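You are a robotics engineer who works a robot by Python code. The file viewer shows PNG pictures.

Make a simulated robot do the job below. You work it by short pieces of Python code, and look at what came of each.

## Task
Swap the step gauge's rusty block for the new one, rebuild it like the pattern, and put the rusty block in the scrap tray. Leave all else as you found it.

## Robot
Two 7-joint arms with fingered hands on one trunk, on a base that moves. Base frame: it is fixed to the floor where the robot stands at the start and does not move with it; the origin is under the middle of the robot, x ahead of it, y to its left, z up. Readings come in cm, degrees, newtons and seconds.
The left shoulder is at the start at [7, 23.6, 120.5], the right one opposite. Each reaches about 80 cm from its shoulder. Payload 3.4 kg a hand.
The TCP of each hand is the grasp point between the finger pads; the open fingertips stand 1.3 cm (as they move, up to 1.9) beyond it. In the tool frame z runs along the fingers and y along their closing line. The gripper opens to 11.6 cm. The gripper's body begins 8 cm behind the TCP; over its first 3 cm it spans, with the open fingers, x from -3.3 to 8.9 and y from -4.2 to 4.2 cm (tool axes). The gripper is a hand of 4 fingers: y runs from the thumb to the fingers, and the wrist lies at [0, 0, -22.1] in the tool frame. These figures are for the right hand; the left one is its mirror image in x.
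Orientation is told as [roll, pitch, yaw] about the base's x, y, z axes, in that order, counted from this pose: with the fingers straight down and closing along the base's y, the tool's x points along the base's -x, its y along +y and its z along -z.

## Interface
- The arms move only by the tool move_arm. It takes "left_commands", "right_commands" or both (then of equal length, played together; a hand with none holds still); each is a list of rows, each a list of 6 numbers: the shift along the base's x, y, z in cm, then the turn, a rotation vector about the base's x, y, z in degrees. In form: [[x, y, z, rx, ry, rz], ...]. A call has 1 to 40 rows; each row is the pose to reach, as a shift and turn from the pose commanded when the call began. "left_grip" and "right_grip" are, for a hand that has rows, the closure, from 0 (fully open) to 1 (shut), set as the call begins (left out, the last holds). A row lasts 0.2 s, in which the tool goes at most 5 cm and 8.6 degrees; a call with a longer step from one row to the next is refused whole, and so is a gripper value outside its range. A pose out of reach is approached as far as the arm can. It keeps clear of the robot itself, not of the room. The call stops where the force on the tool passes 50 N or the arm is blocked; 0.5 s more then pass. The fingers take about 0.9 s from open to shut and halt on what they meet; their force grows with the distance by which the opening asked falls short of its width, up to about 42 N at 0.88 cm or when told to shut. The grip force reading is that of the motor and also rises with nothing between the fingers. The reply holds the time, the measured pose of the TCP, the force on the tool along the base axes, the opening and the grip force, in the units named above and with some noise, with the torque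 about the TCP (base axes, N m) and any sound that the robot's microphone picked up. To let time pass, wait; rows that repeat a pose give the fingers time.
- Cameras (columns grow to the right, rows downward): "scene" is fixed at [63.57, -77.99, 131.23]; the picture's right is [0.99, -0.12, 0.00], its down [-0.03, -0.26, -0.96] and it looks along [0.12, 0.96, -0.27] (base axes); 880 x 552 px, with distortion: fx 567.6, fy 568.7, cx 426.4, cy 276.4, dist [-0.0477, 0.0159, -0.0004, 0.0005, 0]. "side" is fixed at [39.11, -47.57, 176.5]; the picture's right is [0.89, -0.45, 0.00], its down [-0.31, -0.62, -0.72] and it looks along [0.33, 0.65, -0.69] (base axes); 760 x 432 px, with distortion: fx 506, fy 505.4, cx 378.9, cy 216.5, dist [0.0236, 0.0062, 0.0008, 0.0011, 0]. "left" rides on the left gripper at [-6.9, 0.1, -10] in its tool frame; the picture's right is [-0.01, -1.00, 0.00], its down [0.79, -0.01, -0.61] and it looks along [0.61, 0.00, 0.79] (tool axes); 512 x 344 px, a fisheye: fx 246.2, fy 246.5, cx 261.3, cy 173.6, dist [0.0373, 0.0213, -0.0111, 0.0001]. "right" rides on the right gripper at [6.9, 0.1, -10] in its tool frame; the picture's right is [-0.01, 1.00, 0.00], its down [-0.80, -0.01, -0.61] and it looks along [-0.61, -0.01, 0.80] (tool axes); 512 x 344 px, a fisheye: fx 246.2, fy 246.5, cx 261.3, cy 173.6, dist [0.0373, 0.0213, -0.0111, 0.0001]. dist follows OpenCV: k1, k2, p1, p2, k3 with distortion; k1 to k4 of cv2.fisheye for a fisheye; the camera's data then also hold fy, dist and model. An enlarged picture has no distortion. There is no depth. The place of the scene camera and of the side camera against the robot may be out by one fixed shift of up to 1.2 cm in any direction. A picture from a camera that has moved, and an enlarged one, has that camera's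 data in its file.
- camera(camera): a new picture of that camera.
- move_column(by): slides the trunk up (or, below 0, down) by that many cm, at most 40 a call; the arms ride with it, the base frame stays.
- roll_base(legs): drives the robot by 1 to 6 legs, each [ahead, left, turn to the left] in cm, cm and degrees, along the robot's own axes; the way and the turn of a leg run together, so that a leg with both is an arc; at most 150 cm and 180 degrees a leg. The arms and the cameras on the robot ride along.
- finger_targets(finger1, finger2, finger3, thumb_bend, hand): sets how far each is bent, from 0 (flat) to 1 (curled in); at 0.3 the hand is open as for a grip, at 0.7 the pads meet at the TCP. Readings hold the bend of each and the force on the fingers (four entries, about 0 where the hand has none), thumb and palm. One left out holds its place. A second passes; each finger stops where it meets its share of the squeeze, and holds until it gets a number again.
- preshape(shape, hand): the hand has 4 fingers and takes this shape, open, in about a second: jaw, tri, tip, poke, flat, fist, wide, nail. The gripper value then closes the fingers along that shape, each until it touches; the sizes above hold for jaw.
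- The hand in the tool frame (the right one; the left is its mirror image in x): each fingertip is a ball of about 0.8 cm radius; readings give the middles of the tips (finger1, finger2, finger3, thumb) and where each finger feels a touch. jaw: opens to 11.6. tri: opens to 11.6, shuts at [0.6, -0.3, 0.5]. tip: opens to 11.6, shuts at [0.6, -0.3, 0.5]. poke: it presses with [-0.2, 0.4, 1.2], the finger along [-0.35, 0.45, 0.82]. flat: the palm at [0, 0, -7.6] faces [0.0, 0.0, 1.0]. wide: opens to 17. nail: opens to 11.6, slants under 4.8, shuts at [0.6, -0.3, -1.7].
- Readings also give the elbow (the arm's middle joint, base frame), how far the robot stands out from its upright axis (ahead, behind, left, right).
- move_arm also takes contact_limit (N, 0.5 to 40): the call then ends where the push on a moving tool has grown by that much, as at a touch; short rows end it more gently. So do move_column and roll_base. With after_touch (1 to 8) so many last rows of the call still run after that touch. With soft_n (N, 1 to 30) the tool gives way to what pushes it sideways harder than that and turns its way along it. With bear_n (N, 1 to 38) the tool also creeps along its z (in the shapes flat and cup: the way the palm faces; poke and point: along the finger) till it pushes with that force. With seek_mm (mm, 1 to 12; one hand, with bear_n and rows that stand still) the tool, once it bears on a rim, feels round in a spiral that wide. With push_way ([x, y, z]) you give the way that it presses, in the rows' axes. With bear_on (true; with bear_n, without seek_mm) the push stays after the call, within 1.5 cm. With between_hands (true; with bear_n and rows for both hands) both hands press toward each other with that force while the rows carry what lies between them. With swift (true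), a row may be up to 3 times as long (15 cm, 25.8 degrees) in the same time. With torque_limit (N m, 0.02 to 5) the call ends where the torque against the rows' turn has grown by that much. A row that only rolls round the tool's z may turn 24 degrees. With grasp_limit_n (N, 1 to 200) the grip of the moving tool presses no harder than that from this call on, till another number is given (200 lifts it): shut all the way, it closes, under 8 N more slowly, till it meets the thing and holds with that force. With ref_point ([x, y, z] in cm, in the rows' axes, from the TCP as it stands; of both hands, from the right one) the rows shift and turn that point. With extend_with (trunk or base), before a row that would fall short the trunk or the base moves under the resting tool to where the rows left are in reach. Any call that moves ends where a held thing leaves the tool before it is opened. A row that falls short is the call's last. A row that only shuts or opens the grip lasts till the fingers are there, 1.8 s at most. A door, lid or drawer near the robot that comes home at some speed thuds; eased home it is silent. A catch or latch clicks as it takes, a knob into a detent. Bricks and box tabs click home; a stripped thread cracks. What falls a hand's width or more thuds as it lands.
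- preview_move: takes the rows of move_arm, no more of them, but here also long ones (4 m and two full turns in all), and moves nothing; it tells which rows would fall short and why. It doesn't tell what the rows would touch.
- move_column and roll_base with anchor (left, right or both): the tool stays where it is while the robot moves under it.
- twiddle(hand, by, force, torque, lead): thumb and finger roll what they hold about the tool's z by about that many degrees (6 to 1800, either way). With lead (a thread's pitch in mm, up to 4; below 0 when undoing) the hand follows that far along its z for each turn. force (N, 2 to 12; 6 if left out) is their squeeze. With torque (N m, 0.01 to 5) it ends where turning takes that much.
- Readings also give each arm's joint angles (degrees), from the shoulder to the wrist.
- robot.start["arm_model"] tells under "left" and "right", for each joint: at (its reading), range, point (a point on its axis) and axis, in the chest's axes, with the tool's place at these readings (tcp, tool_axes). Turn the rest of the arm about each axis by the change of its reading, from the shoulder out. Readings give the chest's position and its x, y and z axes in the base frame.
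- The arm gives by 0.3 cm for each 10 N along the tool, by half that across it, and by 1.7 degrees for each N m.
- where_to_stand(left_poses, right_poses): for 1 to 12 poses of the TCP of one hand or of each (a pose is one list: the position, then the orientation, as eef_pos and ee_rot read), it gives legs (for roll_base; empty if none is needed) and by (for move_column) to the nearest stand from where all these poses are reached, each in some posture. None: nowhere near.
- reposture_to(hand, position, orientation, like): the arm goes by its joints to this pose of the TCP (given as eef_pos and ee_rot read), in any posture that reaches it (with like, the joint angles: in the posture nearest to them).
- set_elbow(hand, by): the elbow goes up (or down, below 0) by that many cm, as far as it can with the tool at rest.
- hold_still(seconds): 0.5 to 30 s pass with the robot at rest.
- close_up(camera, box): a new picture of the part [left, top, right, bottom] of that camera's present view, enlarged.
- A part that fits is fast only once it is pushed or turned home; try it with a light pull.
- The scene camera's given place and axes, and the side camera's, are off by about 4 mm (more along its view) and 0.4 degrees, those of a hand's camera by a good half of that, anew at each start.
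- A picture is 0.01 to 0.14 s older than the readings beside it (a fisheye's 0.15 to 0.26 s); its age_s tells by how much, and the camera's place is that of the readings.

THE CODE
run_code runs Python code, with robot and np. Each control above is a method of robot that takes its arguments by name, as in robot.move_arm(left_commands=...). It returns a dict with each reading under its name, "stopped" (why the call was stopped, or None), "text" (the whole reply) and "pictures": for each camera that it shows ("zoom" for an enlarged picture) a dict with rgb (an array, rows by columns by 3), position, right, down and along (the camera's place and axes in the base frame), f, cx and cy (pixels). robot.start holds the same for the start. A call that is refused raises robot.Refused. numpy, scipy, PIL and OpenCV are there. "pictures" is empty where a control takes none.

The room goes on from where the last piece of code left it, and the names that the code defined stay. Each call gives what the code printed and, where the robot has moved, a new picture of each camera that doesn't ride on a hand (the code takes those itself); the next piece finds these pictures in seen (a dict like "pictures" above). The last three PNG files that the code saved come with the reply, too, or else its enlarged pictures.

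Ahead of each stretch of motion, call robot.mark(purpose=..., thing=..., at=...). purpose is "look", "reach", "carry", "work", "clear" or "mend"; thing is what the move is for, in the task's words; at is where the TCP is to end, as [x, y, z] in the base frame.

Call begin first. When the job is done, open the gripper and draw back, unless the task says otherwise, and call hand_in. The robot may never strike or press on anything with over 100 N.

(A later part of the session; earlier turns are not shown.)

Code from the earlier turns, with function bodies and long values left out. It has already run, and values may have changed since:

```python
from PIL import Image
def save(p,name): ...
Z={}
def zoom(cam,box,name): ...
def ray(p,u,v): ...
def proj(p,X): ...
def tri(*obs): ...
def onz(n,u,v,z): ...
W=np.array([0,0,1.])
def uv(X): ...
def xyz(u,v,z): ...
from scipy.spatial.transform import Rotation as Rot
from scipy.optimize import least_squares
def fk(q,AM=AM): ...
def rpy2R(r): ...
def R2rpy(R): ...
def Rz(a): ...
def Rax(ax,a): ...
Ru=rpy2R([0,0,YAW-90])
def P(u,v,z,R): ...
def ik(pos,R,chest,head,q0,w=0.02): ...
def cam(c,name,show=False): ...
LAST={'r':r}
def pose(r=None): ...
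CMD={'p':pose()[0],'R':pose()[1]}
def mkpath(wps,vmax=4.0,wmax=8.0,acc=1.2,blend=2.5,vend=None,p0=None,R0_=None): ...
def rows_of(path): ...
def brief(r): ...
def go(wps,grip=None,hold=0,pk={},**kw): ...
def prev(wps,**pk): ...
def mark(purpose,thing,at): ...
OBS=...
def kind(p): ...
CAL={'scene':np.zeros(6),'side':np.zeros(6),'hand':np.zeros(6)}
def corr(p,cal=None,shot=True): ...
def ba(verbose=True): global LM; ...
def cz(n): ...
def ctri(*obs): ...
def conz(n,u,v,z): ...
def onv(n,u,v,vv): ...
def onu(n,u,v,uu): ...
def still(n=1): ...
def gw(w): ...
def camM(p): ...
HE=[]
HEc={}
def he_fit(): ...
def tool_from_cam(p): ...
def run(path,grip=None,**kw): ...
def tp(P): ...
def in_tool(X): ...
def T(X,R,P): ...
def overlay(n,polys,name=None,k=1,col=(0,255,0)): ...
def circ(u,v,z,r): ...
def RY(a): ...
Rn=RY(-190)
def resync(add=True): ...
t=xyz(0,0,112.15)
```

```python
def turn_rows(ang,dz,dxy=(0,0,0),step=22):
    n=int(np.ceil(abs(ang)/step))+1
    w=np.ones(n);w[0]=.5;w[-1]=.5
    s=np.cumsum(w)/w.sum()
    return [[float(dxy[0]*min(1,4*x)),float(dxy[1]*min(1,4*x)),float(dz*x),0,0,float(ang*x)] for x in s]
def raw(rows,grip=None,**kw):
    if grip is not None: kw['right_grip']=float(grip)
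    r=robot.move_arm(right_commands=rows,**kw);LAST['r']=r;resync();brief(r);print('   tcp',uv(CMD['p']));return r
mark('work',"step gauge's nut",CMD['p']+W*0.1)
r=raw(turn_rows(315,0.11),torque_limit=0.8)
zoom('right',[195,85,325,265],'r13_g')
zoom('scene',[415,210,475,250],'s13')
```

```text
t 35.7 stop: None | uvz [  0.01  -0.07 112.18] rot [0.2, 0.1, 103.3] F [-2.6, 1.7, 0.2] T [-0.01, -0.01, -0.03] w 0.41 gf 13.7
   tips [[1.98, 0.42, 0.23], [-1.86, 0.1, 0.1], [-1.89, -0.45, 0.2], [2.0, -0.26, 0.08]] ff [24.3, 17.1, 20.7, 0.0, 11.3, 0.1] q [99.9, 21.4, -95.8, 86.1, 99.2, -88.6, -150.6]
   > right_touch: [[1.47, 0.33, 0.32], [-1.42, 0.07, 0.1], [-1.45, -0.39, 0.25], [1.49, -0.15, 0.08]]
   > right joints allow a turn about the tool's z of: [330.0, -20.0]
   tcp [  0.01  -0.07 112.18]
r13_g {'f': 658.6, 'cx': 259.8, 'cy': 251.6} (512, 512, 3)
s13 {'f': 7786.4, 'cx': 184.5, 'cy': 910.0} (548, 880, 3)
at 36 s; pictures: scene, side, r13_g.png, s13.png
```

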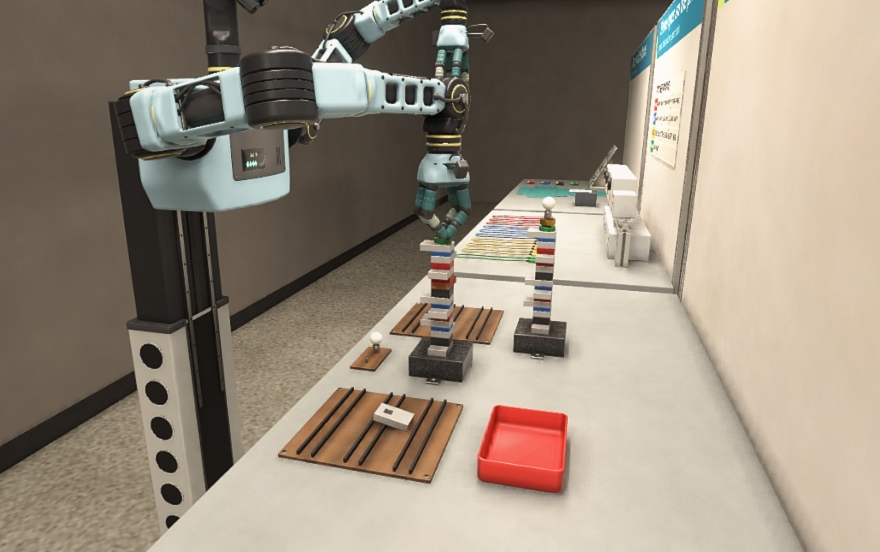

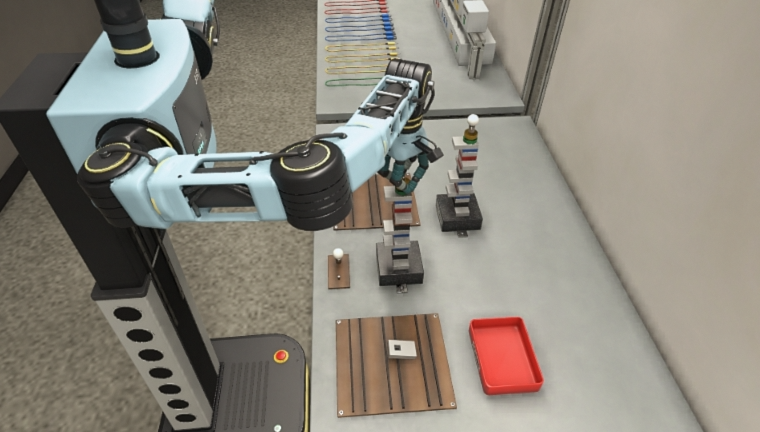

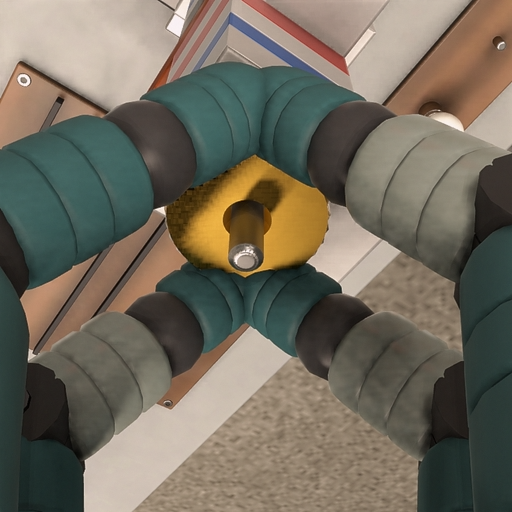

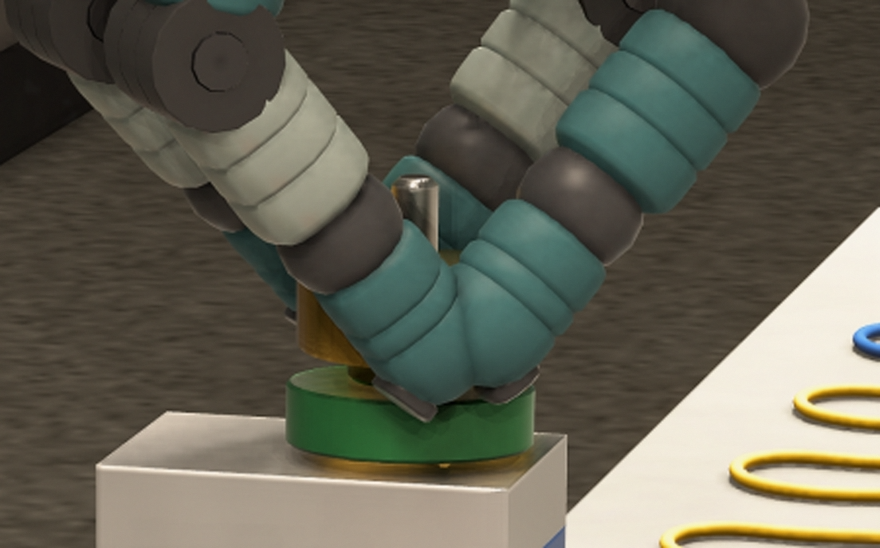

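```python
zoom('scene',[428,228,458,248],'s13b')
a=Z['s9']['rgb'][330:520,250:600];b=Z['s13']['rgb'][330:520,250:600]
Image.fromarray(np.vstack([a,b]).astype(np.uint8)).resize((1050,1140),Image.BICUBIC).save('cmp.png')
def green_bottom(n):
    im=Z[n]['rgb'].astype(float);g=im[...,1]-(im[...,0]+im[...,2])/2
    col=g[:,385:445].mean(1);i=np.where(col>25)[0];i=i[i<520].max()
    return i
for n in ['s9','s12','s13']: print(n,green_bottom(n),onv(n,415,green_bottom(n),-1.6))
```

```text
s13b {'f': 8456.4, 'cx': 192.5, 'cy': 845.5} (548, 880, 3)
s9 469 [  0.44  -1.6  109.92]
s12 469 [  0.44  -1.6  109.92]
s13 461 [  0.44  -1.6  110.02]
at 36 s; pictures: s13b.png, cmp.png
```

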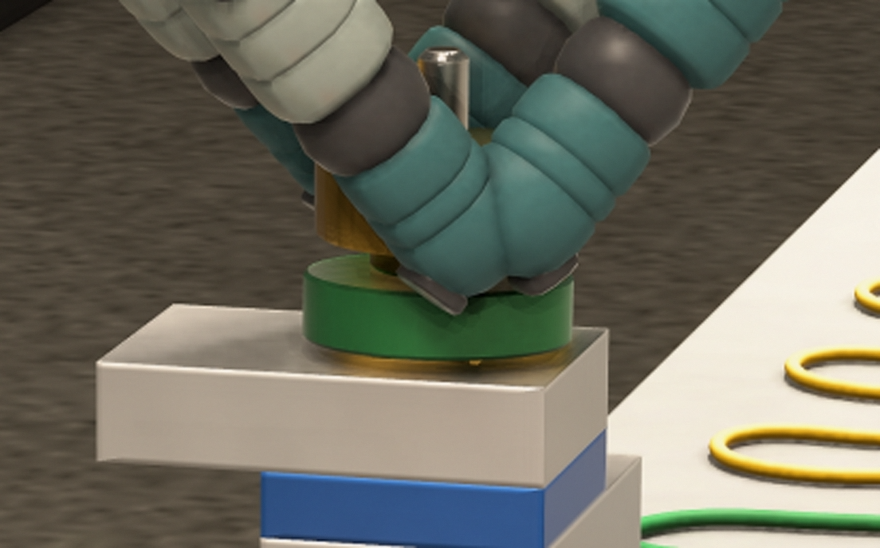

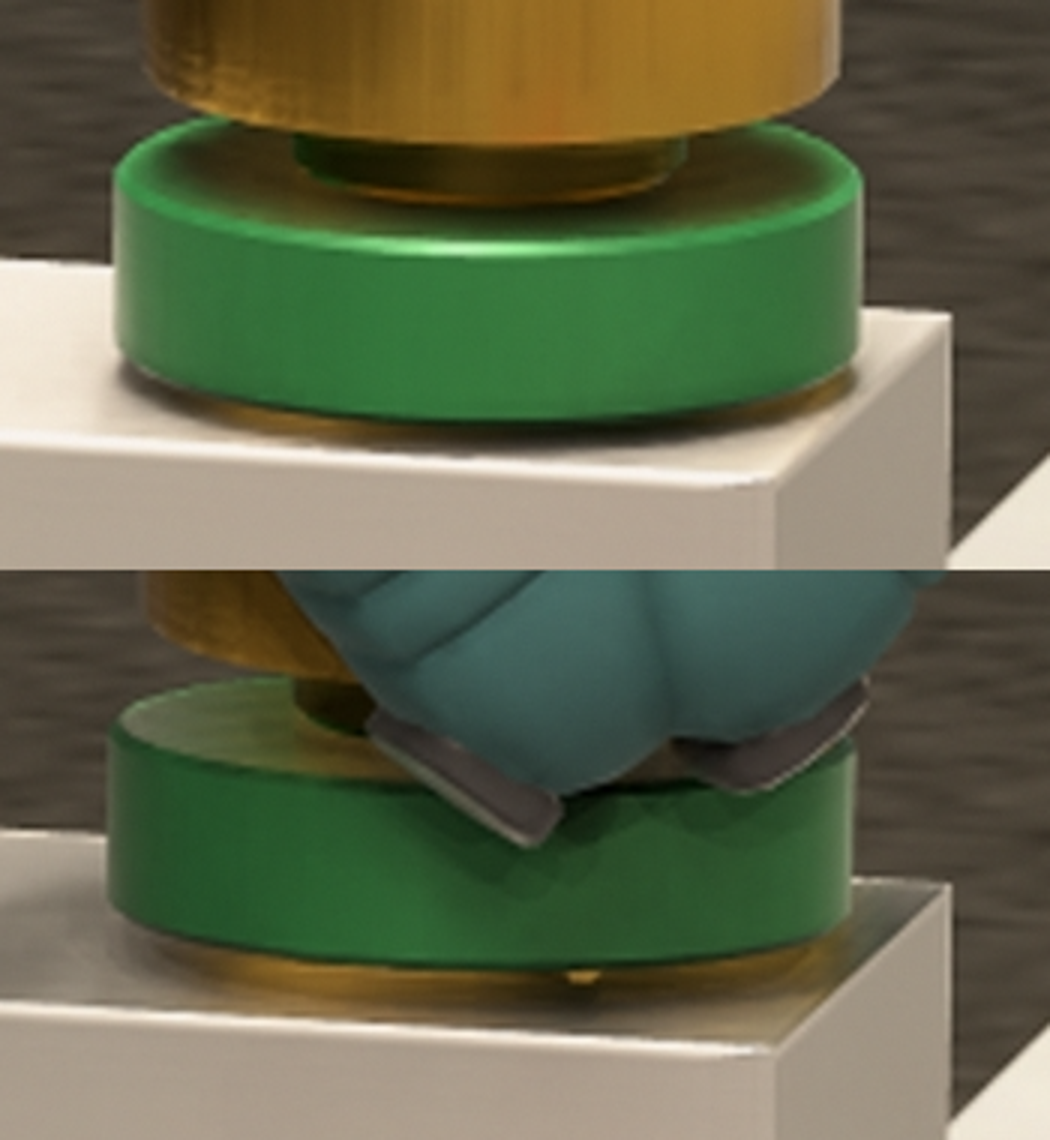

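```python
def to_axis(z=None):
    d=xyz(0,0,CMD['p'][2] if z is None else z)-CMD['p'];return d
def stroke_back(ang,z,w=2.6):
    d=to_axis(z)
    return raw([[0,0,0,0,0,0]]+turn_rows(ang,d[2],d*0.6),grip=gw(w))
def stroke(ang,dz,n0=4,lim=14,**kw):
    d=to_axis()*0.6
    rows=[[float(d[0]),float(d[1]),0,0,0,0]]*n0+[[float(d[0]),float(d[1])]+q[2:] for q in turn_rows(ang,dz)]
    return raw(rows,grip=1.0,grasp_limit_n=lim,**kw)
r=stroke_back(-315,112.2)
zoom('scene',[415,210,475,250],'s14')
r=stroke(315,0.11,torque_limit=0.8)
zoom('scene',[415,210,475,250],'s15')
for n in ['s14','s15']: print(n,green_bottom(n),onv(n,415,green_bottom(n),-1.6))
```

```text
t 40.4 stop: None | uvz [  0.03   0.04 112.05] rot [0.0, -0.2, 148.2] F [0.5, -0.2, 0.0] T [0.0, -0.02, 0.04] w 2.68 gf 0.0
   tips [[1.81, 2.07, 0.49], [-1.96, 2.11, 0.53], [-1.89, -2.16, 0.52], [1.9, -2.11, 0.5]] ff [0.1, 0.1, 0.1, 0.0, 0.0, 0.1] q [119.5, 15.1, -121.1, 85.7, 121.7, -72.3, 158.0]
   > right joints allow a turn about the tool's z of: [30.0, -330.0]
   tcp [  0.15   0.07 112.1 ]
s14 {'f': 7786.4, 'cx': 184.5, 'cy': 910.0} (548, 880, 3)
t 45.8 stop: None | uvz [ -0.03  -0.17 112.19] rot [0.3, 0.0, 102.8] F [0.2, 0.2, 0.0] T [0.02, 0.01, -0.04] w 0.35 gf 9.7
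   tips [[1.87, 0.67, 0.25], [-1.85, 0.56, 0.32], [-1.91, -0.72, 0.47], [2.01, -0.2, 0.11]] ff [11.2, 12.1, 16.9, 0.0, 11.6, 0.1] q [99.7, 21.5, -95.3, 86.2, 99.2, -88.9, -150.0]
   > right_touch: [[1.37, 0.42, 0.36], [-1.52, 0.34, 0.11], [-1.5, -0.5, 0.36], [1.44, -0.22, 0.12]]
   > right joints allow a turn about the tool's z of: [330.0, -20.0]
   tcp [ -0.05  -0.13 112.15]
s15 {'f': 7786.4, 'cx': 184.5, 'cy': 910.0} (548, 880, 3)
s14 468 [  0.44  -1.6  109.93]
s15 461 [  0.44  -1.6  110.02]
at 46 s; pictures: scene, side, s14.png, s15.png
```

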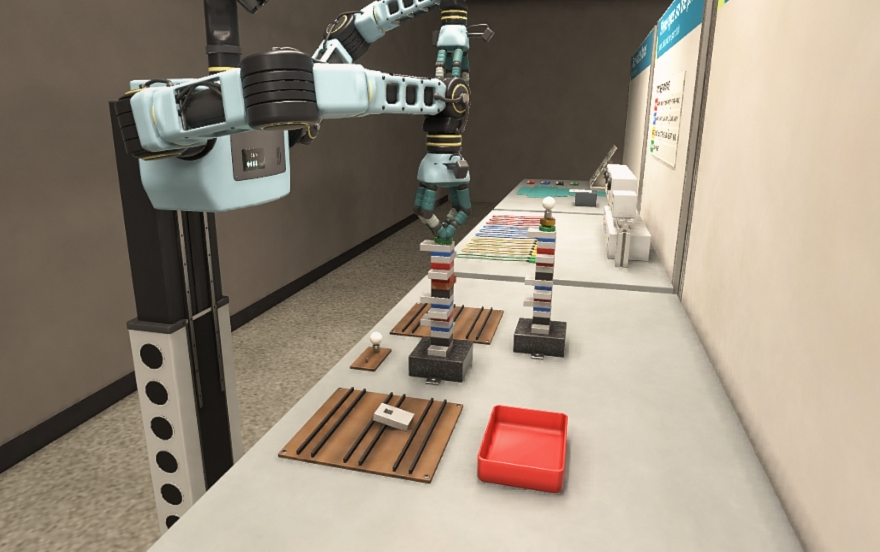

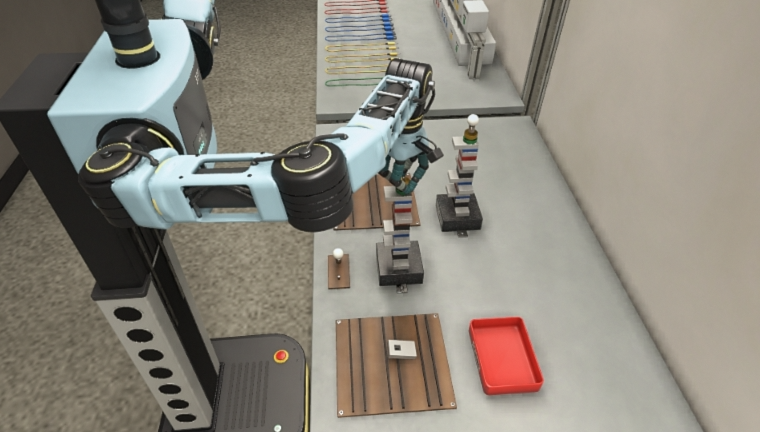

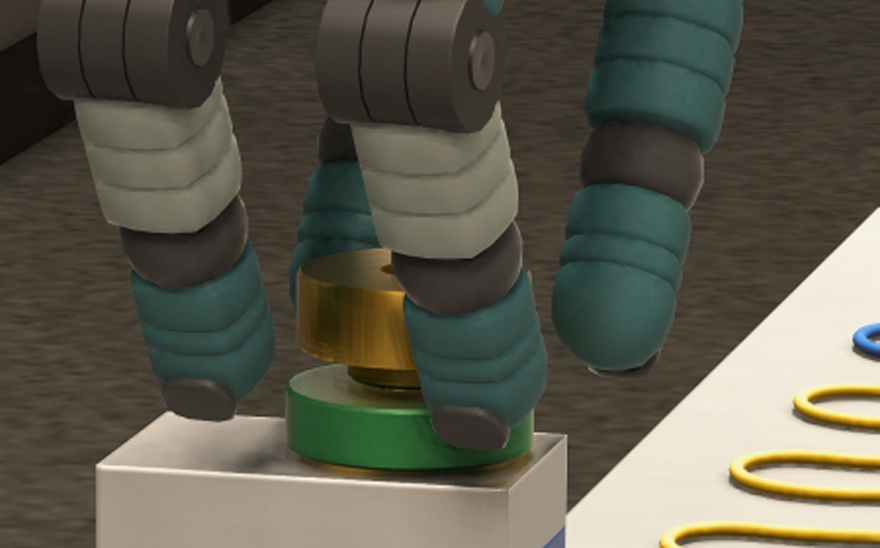

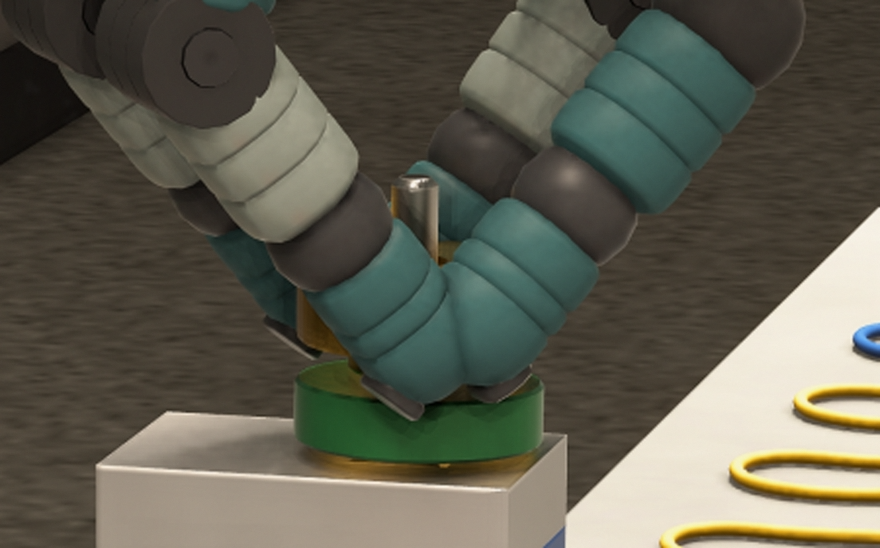

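```python
def nut_edge(n):
    im=Z[n]['rgb'].astype(float);m=(im[...,0]>im[...,2]*2.0)&(im[...,0]>im[...,1]*1.15)&(im[...,0]>45)
    col=m[:375,302:309].mean(1);i=np.where(col>.5)[0]
    return (int(i.min()),int(i.max())) if len(i) else None
for n in ['s9','s12','s13','s14','s15']: print(n,nut_edge(n))
r=stroke_back(-315,112.55)
zoom('scene',[415,210,475,250],'s16');print(nut_edge('s16'))
r=stroke(315,0.2,torque_limit=0.8)
zoom('scene',[415,210,475,250],'s17');print(nut_edge('s17'))
```

```text
s9 (271, 359)
s12 (302, 359)
s13 (288, 351)
s14 (274, 350)
s15 (298, 344)
t 50.5 stop: None | uvz [ -0.03   0.08 112.46] rot [0.0, 0.0, 147.7] F [0.1, 0.0, -0.6] T [0.02, 0.01, 0.0] w 2.75 gf 0.1
   tips [[1.91, 2.17, 0.39], [-1.87, 2.08, 0.47], [-1.89, -2.14, 0.42], [1.78, -2.09, 0.49]] ff [0.1, 0.0, 0.0, 0.0, 0.0, 0.0] q [120.1, 15.2, -120.7, 85.9, 121.9, -72.8, 158.6]
   > right joints allow a turn about the tool's z of: [30.0, -330.0]
   tcp [ -0.02   0.07 112.49]
s16 {'f': 7786.4, 'cx': 184.5, 'cy': 910.0} (548, 880, 3)
(265, 342)
t 56.0 stop: None | uvz [ -0.09  -0.05 112.72] rot [-0.1, -0.1, 102.9] F [-1.2, -2.0, -0.9] T [0.06, 0.03, 0.01] w 0.22 gf 13.9
   tips [[1.91, 0.45, 0.27], [-1.9, 0.53, 0.22], [-1.9, -0.63, 0.44], [2.0, -0.12, 0.03]] ff [17.7, 15.5, 22.3, 0.0, 11.4, 0.0] q [100.6, 21.5, -95.0, 86.2, 99.7, -89.3, -150.2]
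   > right_touch: [[1.42, 0.34, 0.3], [-1.52, 0.32, 0.31], [-1.47, -0.31, 0.34], [1.51, 0.1, 0.12]]
   > right joints allow a turn about the tool's z of: [330.0, -20.0]
   tcp [ -0.08  -0.05 112.65]
s17 {'f': 7786.4, 'cx': 184.5, 'cy': 910.0} (548, 880, 3)
(249, 334)
at 56 s; pictures: scene, side, s16.png, s17.png
```

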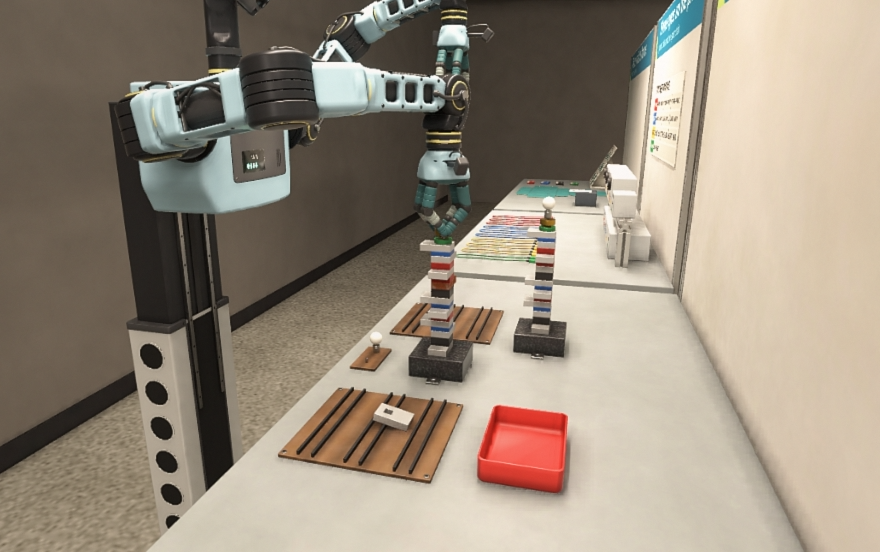

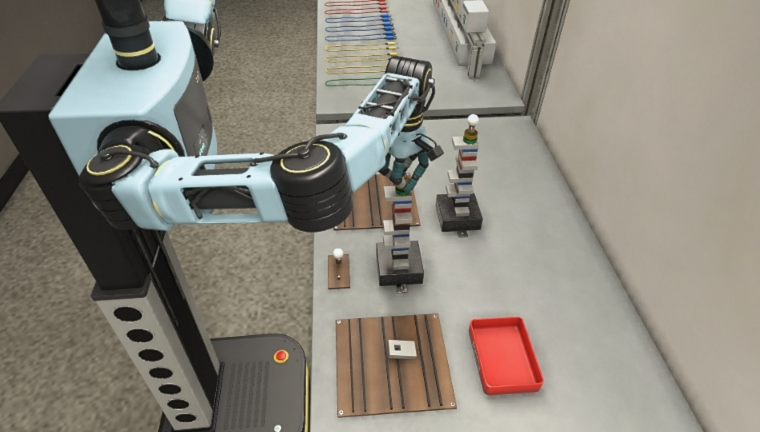

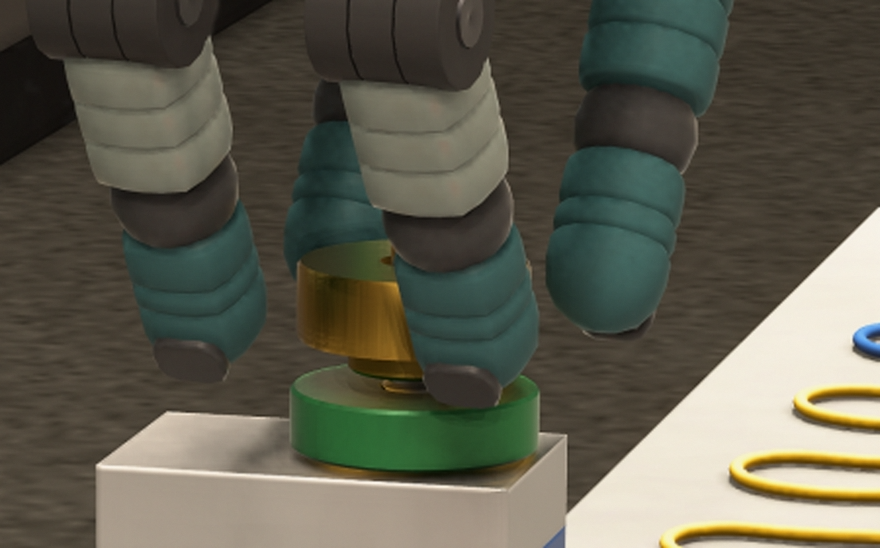

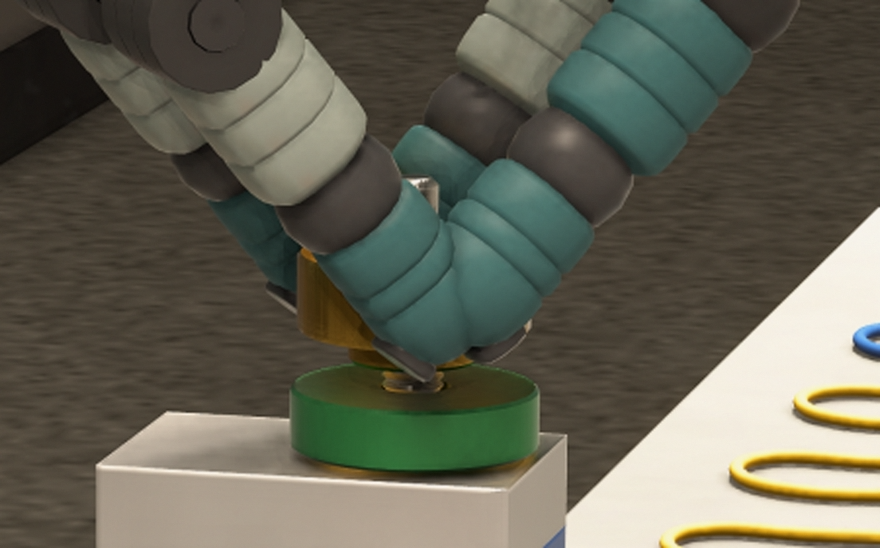

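```python
NUT=[359,351,343,334];
def quiet(f,*a,**k):
    import io,contextlib
    b=io.StringIO()
    with contextlib.redirect_stdout(b): r=f(*a,**k)
    return r
def extra(r): return [l for l in r['text'].split('\n') if l.startswith(('heard','stopped'))]
for i in range(3):
    z=112.35+(359-NUT[-1])/77.
    r=quiet(stroke_back,-315,z)
    r=quiet(stroke,315,0.22,torque_limit=0.8)
    quiet(zoom,'scene',[415,210,475,250],'s18');e=nut_edge('s18');NUT.append(e[1])
    print(i,e,uv(CMD['p']),r['right_force'],r['right_wrist_torque'],r['right_finger forces'],extra(r))
    if r['stopped'] or extra(r) or not 6<=NUT[-2]-NUT[-1]<=11: break
zoom('right',[195,85,325,265],'r18_g')
```

```text
0 (244, 325) [ -0.01  -0.02 113.08] [-2.6, -0.3, -3.1] [-0.09, -0.02, -0.03] [20.4, 0.0, 0.1, 0.1, 0.1, 0.0] []
1 (232, 320) [ -0.09  -0.03 112.94] [1.4, -0.3, 0.4] [-0.04, 0.02, 0.0] [7.9, 16.9, 0.0, 0.0, 11.8, 0.1] []
r18_g {'f': 658.6, 'cx': 259.8, 'cy': 251.6} (512, 512, 3)
at 76 s; pictures: scene, side, s18.png, r18_g.png
```

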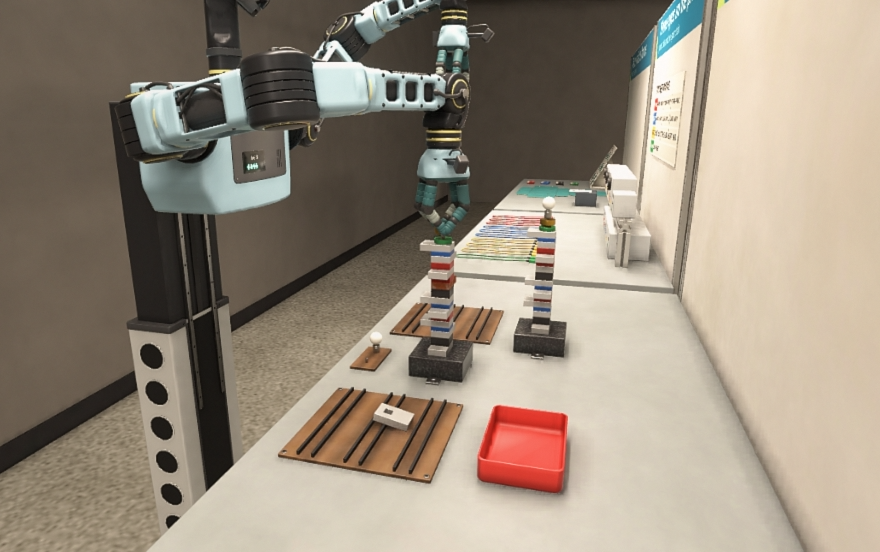

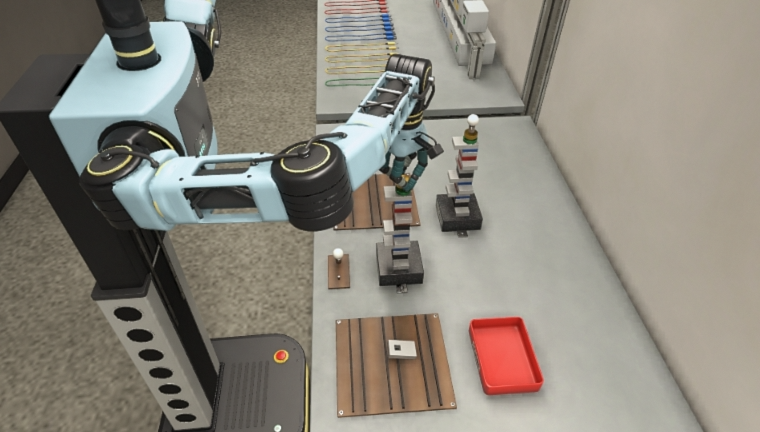

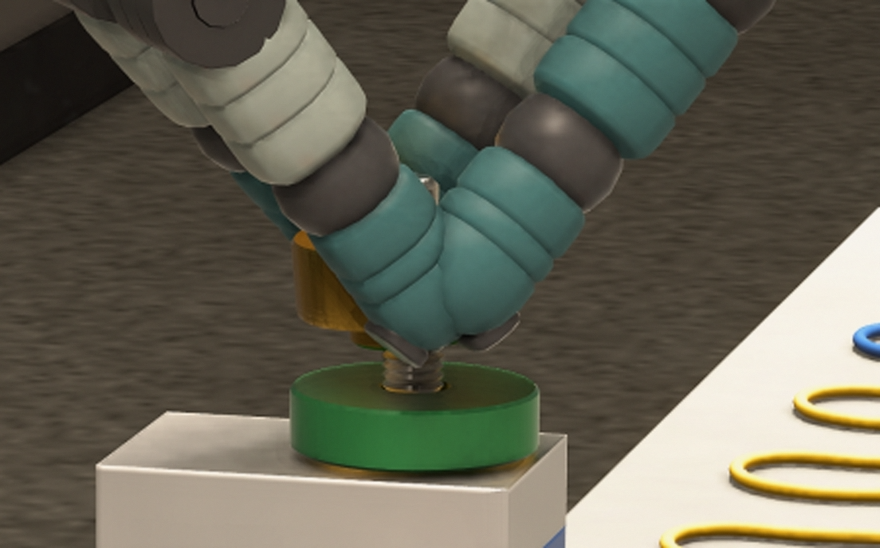

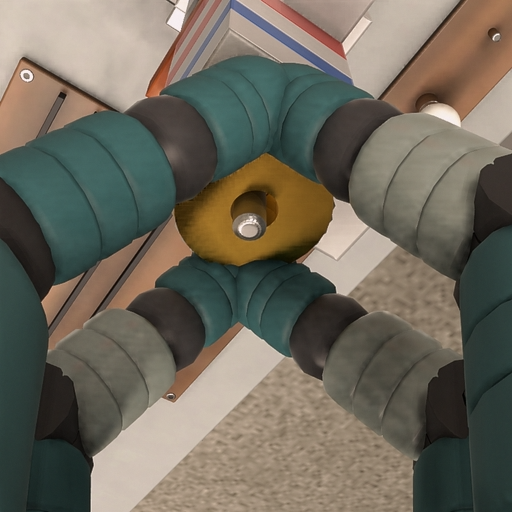

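```python
brief(LAST['r'])
def tips_world(r=None):
    r=r or LAST['r'];return np.array([CMD['p']+CMD['R']@np.array(t) for t in r['right_fingertips']])
def sph(n,X,rad):
    p=cz(n);d=X-p['position'];d/=np.linalg.norm(d);a=np.cross(d,W+.01);a/=np.linalg.norm(a);b=np.cross(d,a)
    return np.array([X+rad*(a*np.cos(t)+b*np.sin(t)) for t in np.linspace(0,2*np.pi,40)])
print([uv(x) for x in tips_world()])
zoom('side',[372,155,436,205],'d18')
for n in ['s18','d18','r18_g']: overlay(n,[sph(n,x,.8) for x in tips_world()]+[circ(0,0,112.6,1.5),circ(0,0,111.6,1.5)],k=2 if n[0]=='r' else 1)
```

```text
t 75.6 stop: None | uvz [ -0.12   0.   112.97] rot [0.3, 0.1, 102.9] F [1.4, -0.3, 0.4] T [-0.04, 0.02, 0.0] w 0.0 gf 9.8
   tips [[1.89, 0.52, 0.46], [-1.82, 0.08, 0.07], [-1.96, -0.56, 0.49], [2.1, -0.05, 0.25]] ff [7.9, 16.9, 0.0, 0.0, 11.8, 0.1] q [100.7, 21.3, -94.4, 86.0, 99.8, -90.2, -150.1]
   > right_touch: [[1.49, 0.32, 0.41], [-1.58, 0.04, 0.21], -, [1.65, 0.16, 0.23]]
   > right joints allow a turn about the tool's z of: [330.0, -20.0]
[array([  0.57,  -1.88, 112.49]), array([ -1.2 ,   1.41, 112.87]), array([ -0.76,   1.89, 112.44]), array([  1.16,  -1.73, 112.69])]
d18 {'f': 4389.9, 'cx': 162.0, 'cy': 534.1} (434, 760, 3)
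at 76 s; pictures: s18_o.png, d18_o.png, r18_g_o.png
```

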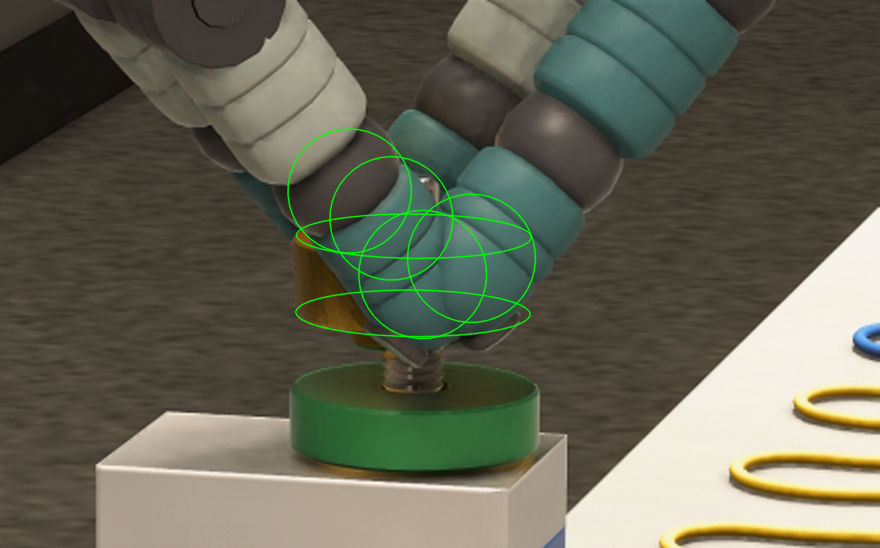

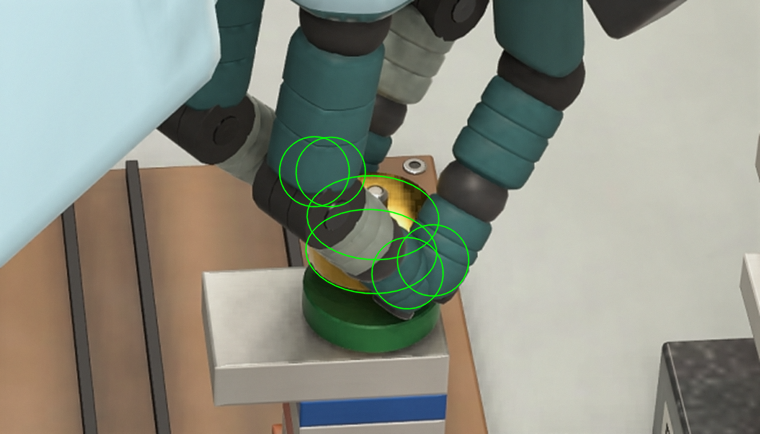

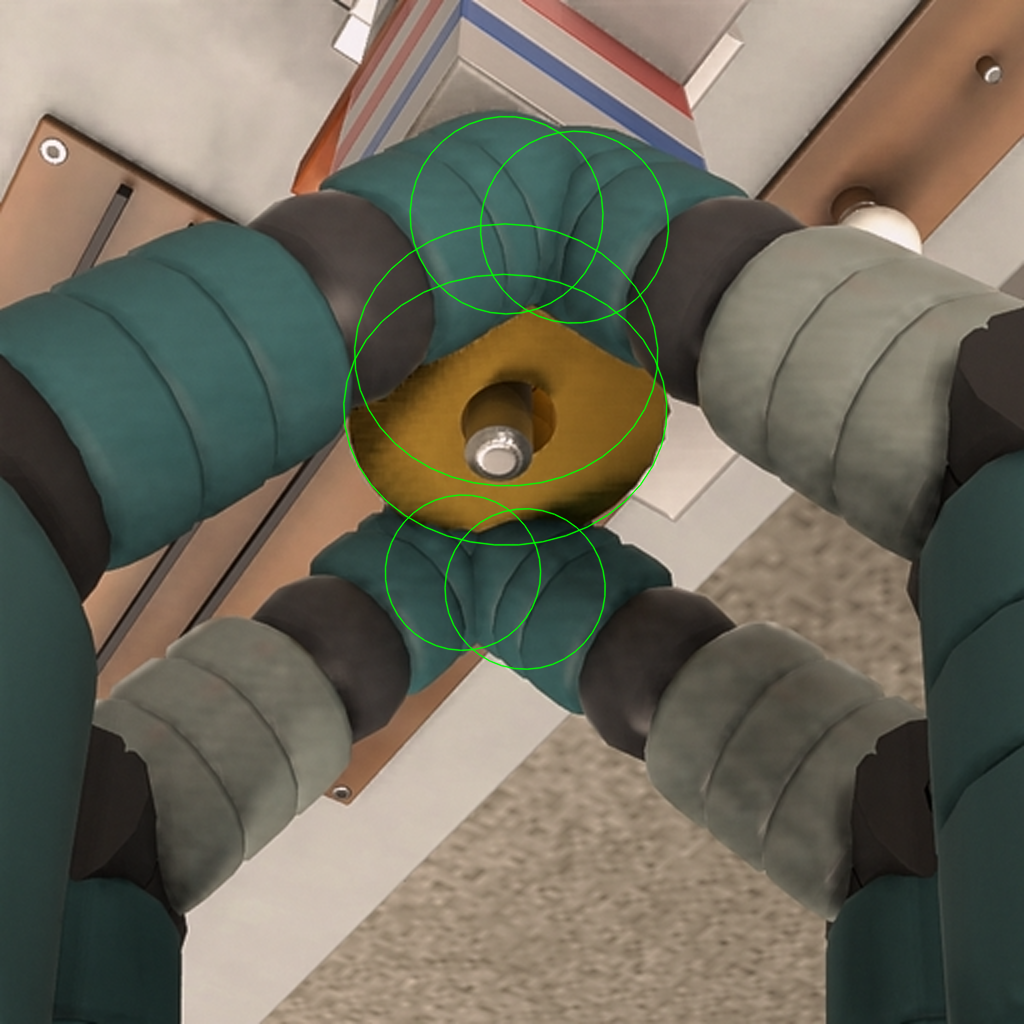

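```python
Gold=xyz(0.02,-0.6,0)
def tw(uvz,rot,tips): return [xyz(*uvz)+rpy2R(rot)@np.array(t) for t in tips]
t16=tw((-0.02,0.07,112.49),[0,0,147.7],[[1.88,2.12,.46],[-1.88,2.12,.46],[-1.88,-2.12,.46],[1.88,-2.12,.46]])
t3=tw((-0.29,-2.07,115.72),[-.5,0,-112.3],[[1.88,2.68,.5],[-1.88,2.68,.5],[-1.88,-2.68,.5],[1.88,-2.68,.5]])
overlay('s16',[sph('s16',x,.8) for x in t16])
overlay('s3',[sph('s3',x,.8) for x in t3])
overlay('d3',[sph('d3',x,.8) for x in t3])
```

```text
at 76 s; pictures: s16_o.png, s3_o.png, d3_o.png
```

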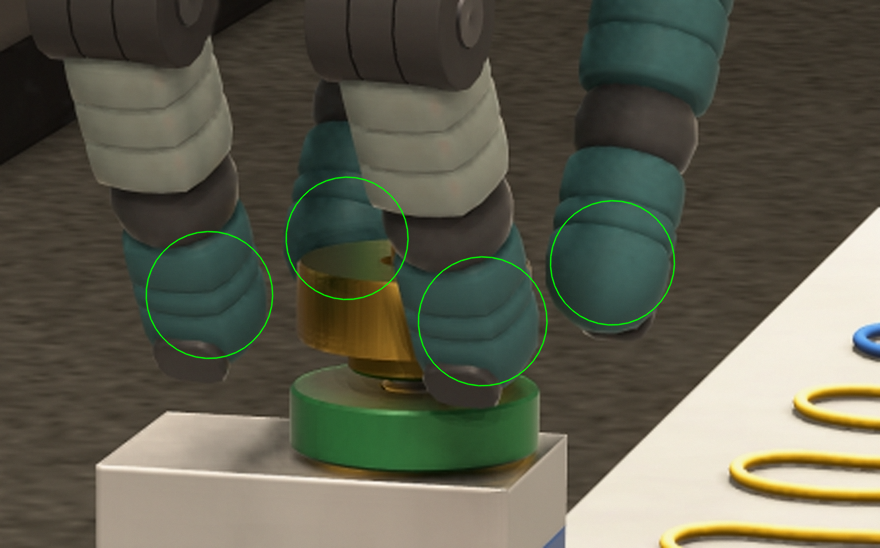

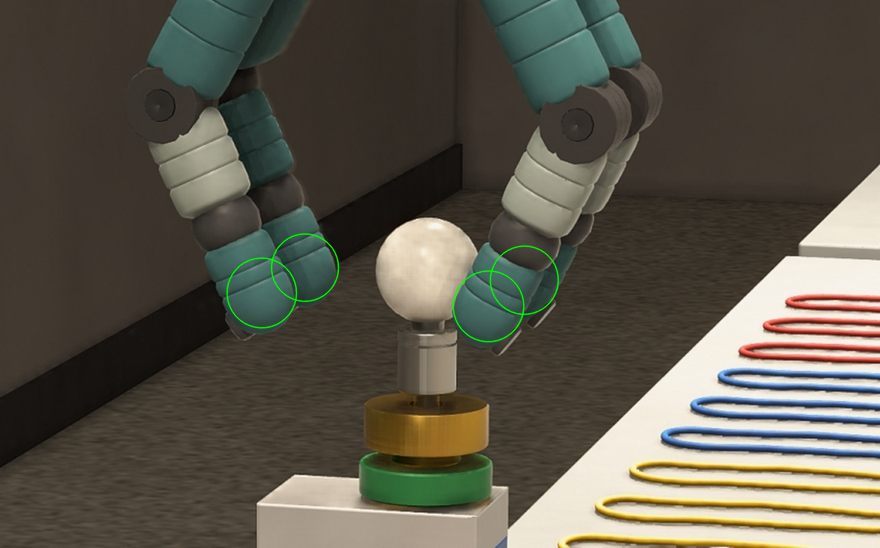

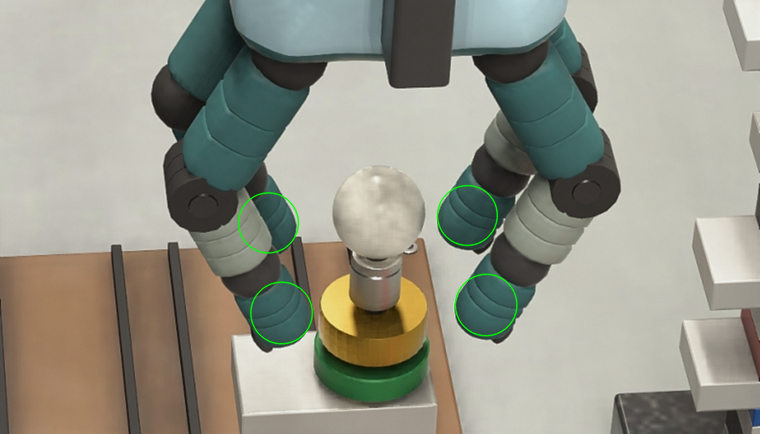

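```python
PRI={'stud':(2,113.46,0.01)}
def ba(verbose=True):
    names=list(OBS);pics=sorted({o[0] for v in OBS.values() for o in v})
    shots=sorted({kind(Z[n]) for n in pics}-{'scene','side'});keys=['scene','side','hand']+shots
    x0=np.r_[np.zeros(6*len(keys)),np.concatenate([tri(*OBS[n])[0] for n in names])]
    def un(x): return {k:x[6*i:6*i+6] for i,k in enumerate(keys)},x[6*len(keys):].reshape(-1,3)
    def f(x):
        cal,X=un(x);cp={n:corr(Z[n],cal) for n in pics};res=[]
        for n,Xi in zip(names,X):
            for o in OBS[n]: res+=list((proj(cp[o[0]],Xi)[0]-o[1:])/1.0)
            if n in PRI: res.append((Xi[PRI[n][0]]-PRI[n][1])/PRI[n][2])
        res+=list((cal['scene'][:3]-cal['side'][:3])/.5)+list((cal['scene'][:3]+cal['side'][:3])/2/.7)+list(cal['scene'][3:]/.3)+list(cal['side'][3:]/.3)
        res+=list(cal['hand'][:3]/.18)+list(cal['hand'][3:]/.2)
        for k in shots: res+=list(cal[k][:3]/.06)+list(cal[k][3:]/.1)
        return np.array(res)
    s=least_squares(f,x0,loss='soft_l1',f_scale=2);cal,X=un(s.x);CAL.clear();CAL.update(cal)
    global LM;LM=dict(zip(names,X))
    for k in keys[:3]: print(k,cal[k])
    if verbose:
        for i,n in enumerate(names): print(n,uv(LM[n]),[float(np.linalg.norm(proj(corr(Z[o[0]]),LM[n])[0]-o[1:]).round(1)) for o in OBS[n]])
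ba()
mark('reach',"step gauge's nut",xyz(0,0,112.5))
r=stroke_back(-215,112.5)
zoom('scene',[415,210,475,250],'s19');print(nut_edge('s19'))
zoom('right',[195,85,325,265],'r19_g')
```

```text
scene [ 0.168  0.753  0.225 -0.31  -0.002 -0.238]
side [ 0.035  0.41  -0.077  0.058  0.163 -0.263]
hand [ 0.064  0.179 -0.041  0.084 -0.053 -0.044]
ball [  0.02   0.02 115.42] [0.5, 0.2, 0.7, 1.1, 0.2, 0.9, 1.0]
pball [ 17.08  16.02 115.42] [0.7, 0.4, 0.7]
S1 [-14.34 -14.17  86.53] [0.3, 0.4, 0.7, 0.6]
S2 [  6.31 -14.22  86.55] [0.2, 1.0, 0.2, 0.2, 0.5]
S3 [  6.26 -33.88  86.56] [0.5, 0.3, 0.6, 0.3]
S4 [-14.34 -33.81  86.5 ] [0.2, 0.3, 0.2]
peg1 [-14.02  -2.51  87.3 ] [0.8, 0.6, 0.6, 1.0, 0.2, 0.9, 0.2]
peg2 [-14.     2.7   87.31] [0.5, 0.4, 0.8, 0.2]
nA [ -4.47 -20.71  88.73] [1.0, 0.4, 0.6, 0.2, 0.2]
nB [  0.82 -20.76  87.65] [0.8, 0.6, 0.1, 0.6, 0.4]
nC [  0.79 -24.16  87.65] [0.4, 0.2, 0.4, 0.3, 0.4]
nD [ -4.49 -24.12  88.75] [0.5, 0.3, 1.1, 0.2, 0.2]
b1a [ -3.73  -1.67 109.88] [0.2, 1.1, 0.9, 0.1, 0.4, 0.4, 0.5, 0.4, 0.4]
b1b [ -3.72   1.72 109.86] [0.8, 0.7, 1.4, 0.7, 0.5, 0.6, 0.7, 0.9, 0.2]
b1c [  1.67  -1.67 109.87] [0.5, 0.9, 1.0, 0.8, 1.3, 0.6, 0.7]
b1d [  1.67   1.7  109.86] [0.2, 0.9, 0.4, 1.2, 1.1, 1.3, 0.6]
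b2d [  1.69   3.68 107.85] [0.5, 1.1, 1.4, 0.8]
b2b [ -1.7    3.7  107.87] [0.1, 1.3, 1.4]
stud [  0.02   0.01 113.46] [0.5, 0.3, 0.8]
t 79.3 stop: None | uvz [  0.01   0.13 112.75] rot [-0.1, -0.2, -111.9] F [0.1, -1.0, 0.9] T [0.01, -0.02, 0.01] w 2.69 gf 0.1
   tips [[1.97, 2.09, 0.45], [-1.94, 2.1, 0.54], [-1.96, -2.09, 0.5], [1.91, -2.05, 0.35]] ff [0.1, 0.0, 0.1, 0.0, 0.0, 0.1] q [110.6, 19.0, -108.3, 85.4, 110.5, -81.0, 62.2]
   > right joints allow a turn about the tool's z of: [130.0, -230.0]
   tcp [  0.04   0.14 112.7 ]
s19 {'f': 7786.4, 'cx': 184.5, 'cy': 910.0} (548, 880, 3)
(243, 321)
r19_g {'f': 658.6, 'cx': 259.8, 'cy': 251.6} (512, 512, 3)
at 79 s; pictures: scene, side, s19.png, r19_g.png
```

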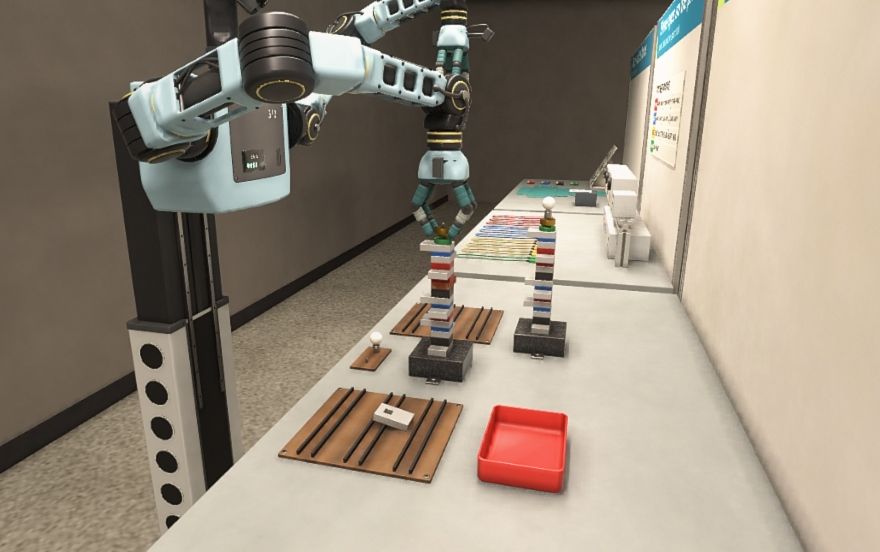

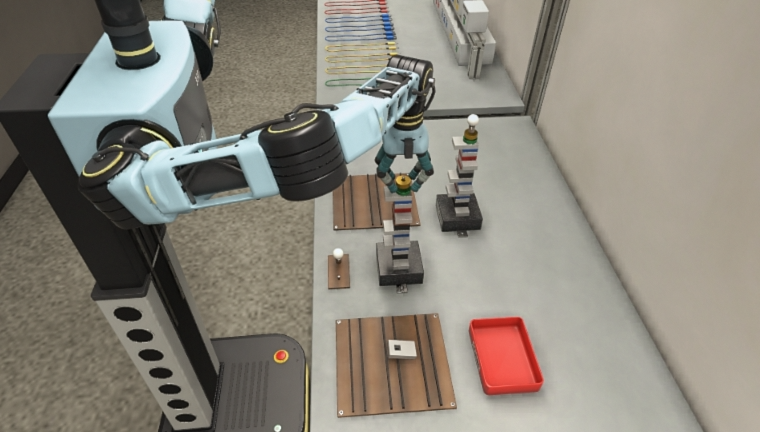

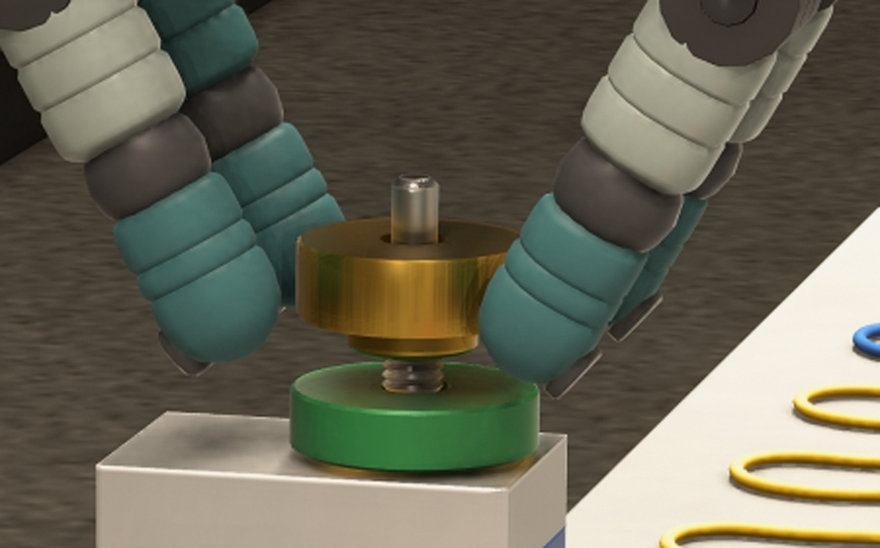

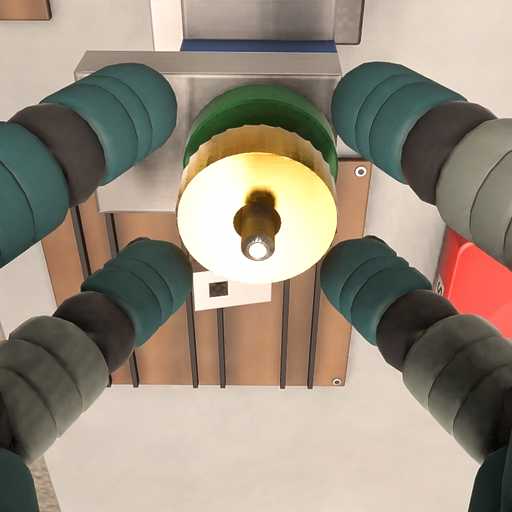

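```python
r=run([(xyz(0,0.02,112.5),Ru)]*7,grip=1.0,grasp_limit_n=10)
PN=in_tool(xyz(0,0,111.25));print('nut bottom in tool',PN)
p0=CMD['p'].copy();R_=CMD['R'].copy()
mark('carry',"step gauge's nut",xyz(-14.02,-2.51,87.6))
r=run([(p0+W*z,R_) for z in (.15,.4,.8,1.2,1.6)],contact_limit=5)
zoom('scene',[415,210,475,250],'s20')
zoom('right',[195,85,325,265],'r20_g')
```

```text
t 81.4 stop: None | uvz [  0.03  -0.   112.46] rot [-0.1, -0.2, -111.9] F [1.2, -0.5, -0.3] T [0.04, 0.02, 0.0] w 0.17 gf 6.7
   tips [[1.93, 0.15, 0.23], [-1.9, 0.4, 0.24], [-1.92, -0.13, 0.26], [2.03, -0.42, 0.18]] ff [11.6, 8.2, 11.2, 0.0, 7.4, 0.0] q [110.5, 19.3, -108.4, 85.9, 110.2, -80.8, 62.2]
   > right_mean force: [0.58, -0.2, 0.02]
   > right_touch: [[1.5, 0.04, 0.21], [-1.34, 0.09, 0.22], [-1.43, -0.04, 0.09], [1.46, -0.17, 0.24]]
   > right joints allow a turn about the tool's z of: [130.0, -230.0]
   tcp [  0.02  -0.02 112.47] err uvz [ 0.02 -0.04 -0.03] rot err [-0.17  0.06  0.23]
nut bottom in tool [ 0.02  -0.021  1.222]
t 83.1 stop: None | uvz [ -0.03  -0.07 114.01] rot [0.0, 0.2, -112.2] F [0.7, 0.9, -0.9] T [-0.02, 0.01, 0.0] w 0.0 gf 9.8
   tips [[1.97, 0.2, 0.24], [-1.89, 0.39, 0.26], [-1.92, -0.13, 0.26], [1.99, -0.26, 0.28]] ff [15.8, 11.5, 14.7, 0.1, 9.8, 0.0] q [113.0, 19.5, -108.4, 85.8, 112.5, -81.7, 61.9]
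   > right_touch: [[1.5, 0.08, 0.27], [-1.37, 0.23, 0.28], [-1.39, 0.03, 0.12], [1.49, -0.13, 0.33]]
   > right joints allow a turn about the tool's z of: [130.0, -230.0]
   tcp [ -0.03  -0.08 114.12] err uvz [-0.05 -0.07  0.05] rot err [ 0.33 -0.1  -0.32]
s20 {'f': 7786.4, 'cx': 184.5, 'cy': 910.0} (548, 880, 3)
r20_g {'f': 658.6, 'cx': 259.8, 'cy': 251.6} (512, 512, 3)
at 83 s; pictures: scene, side, s20.png, r20_g.png
```

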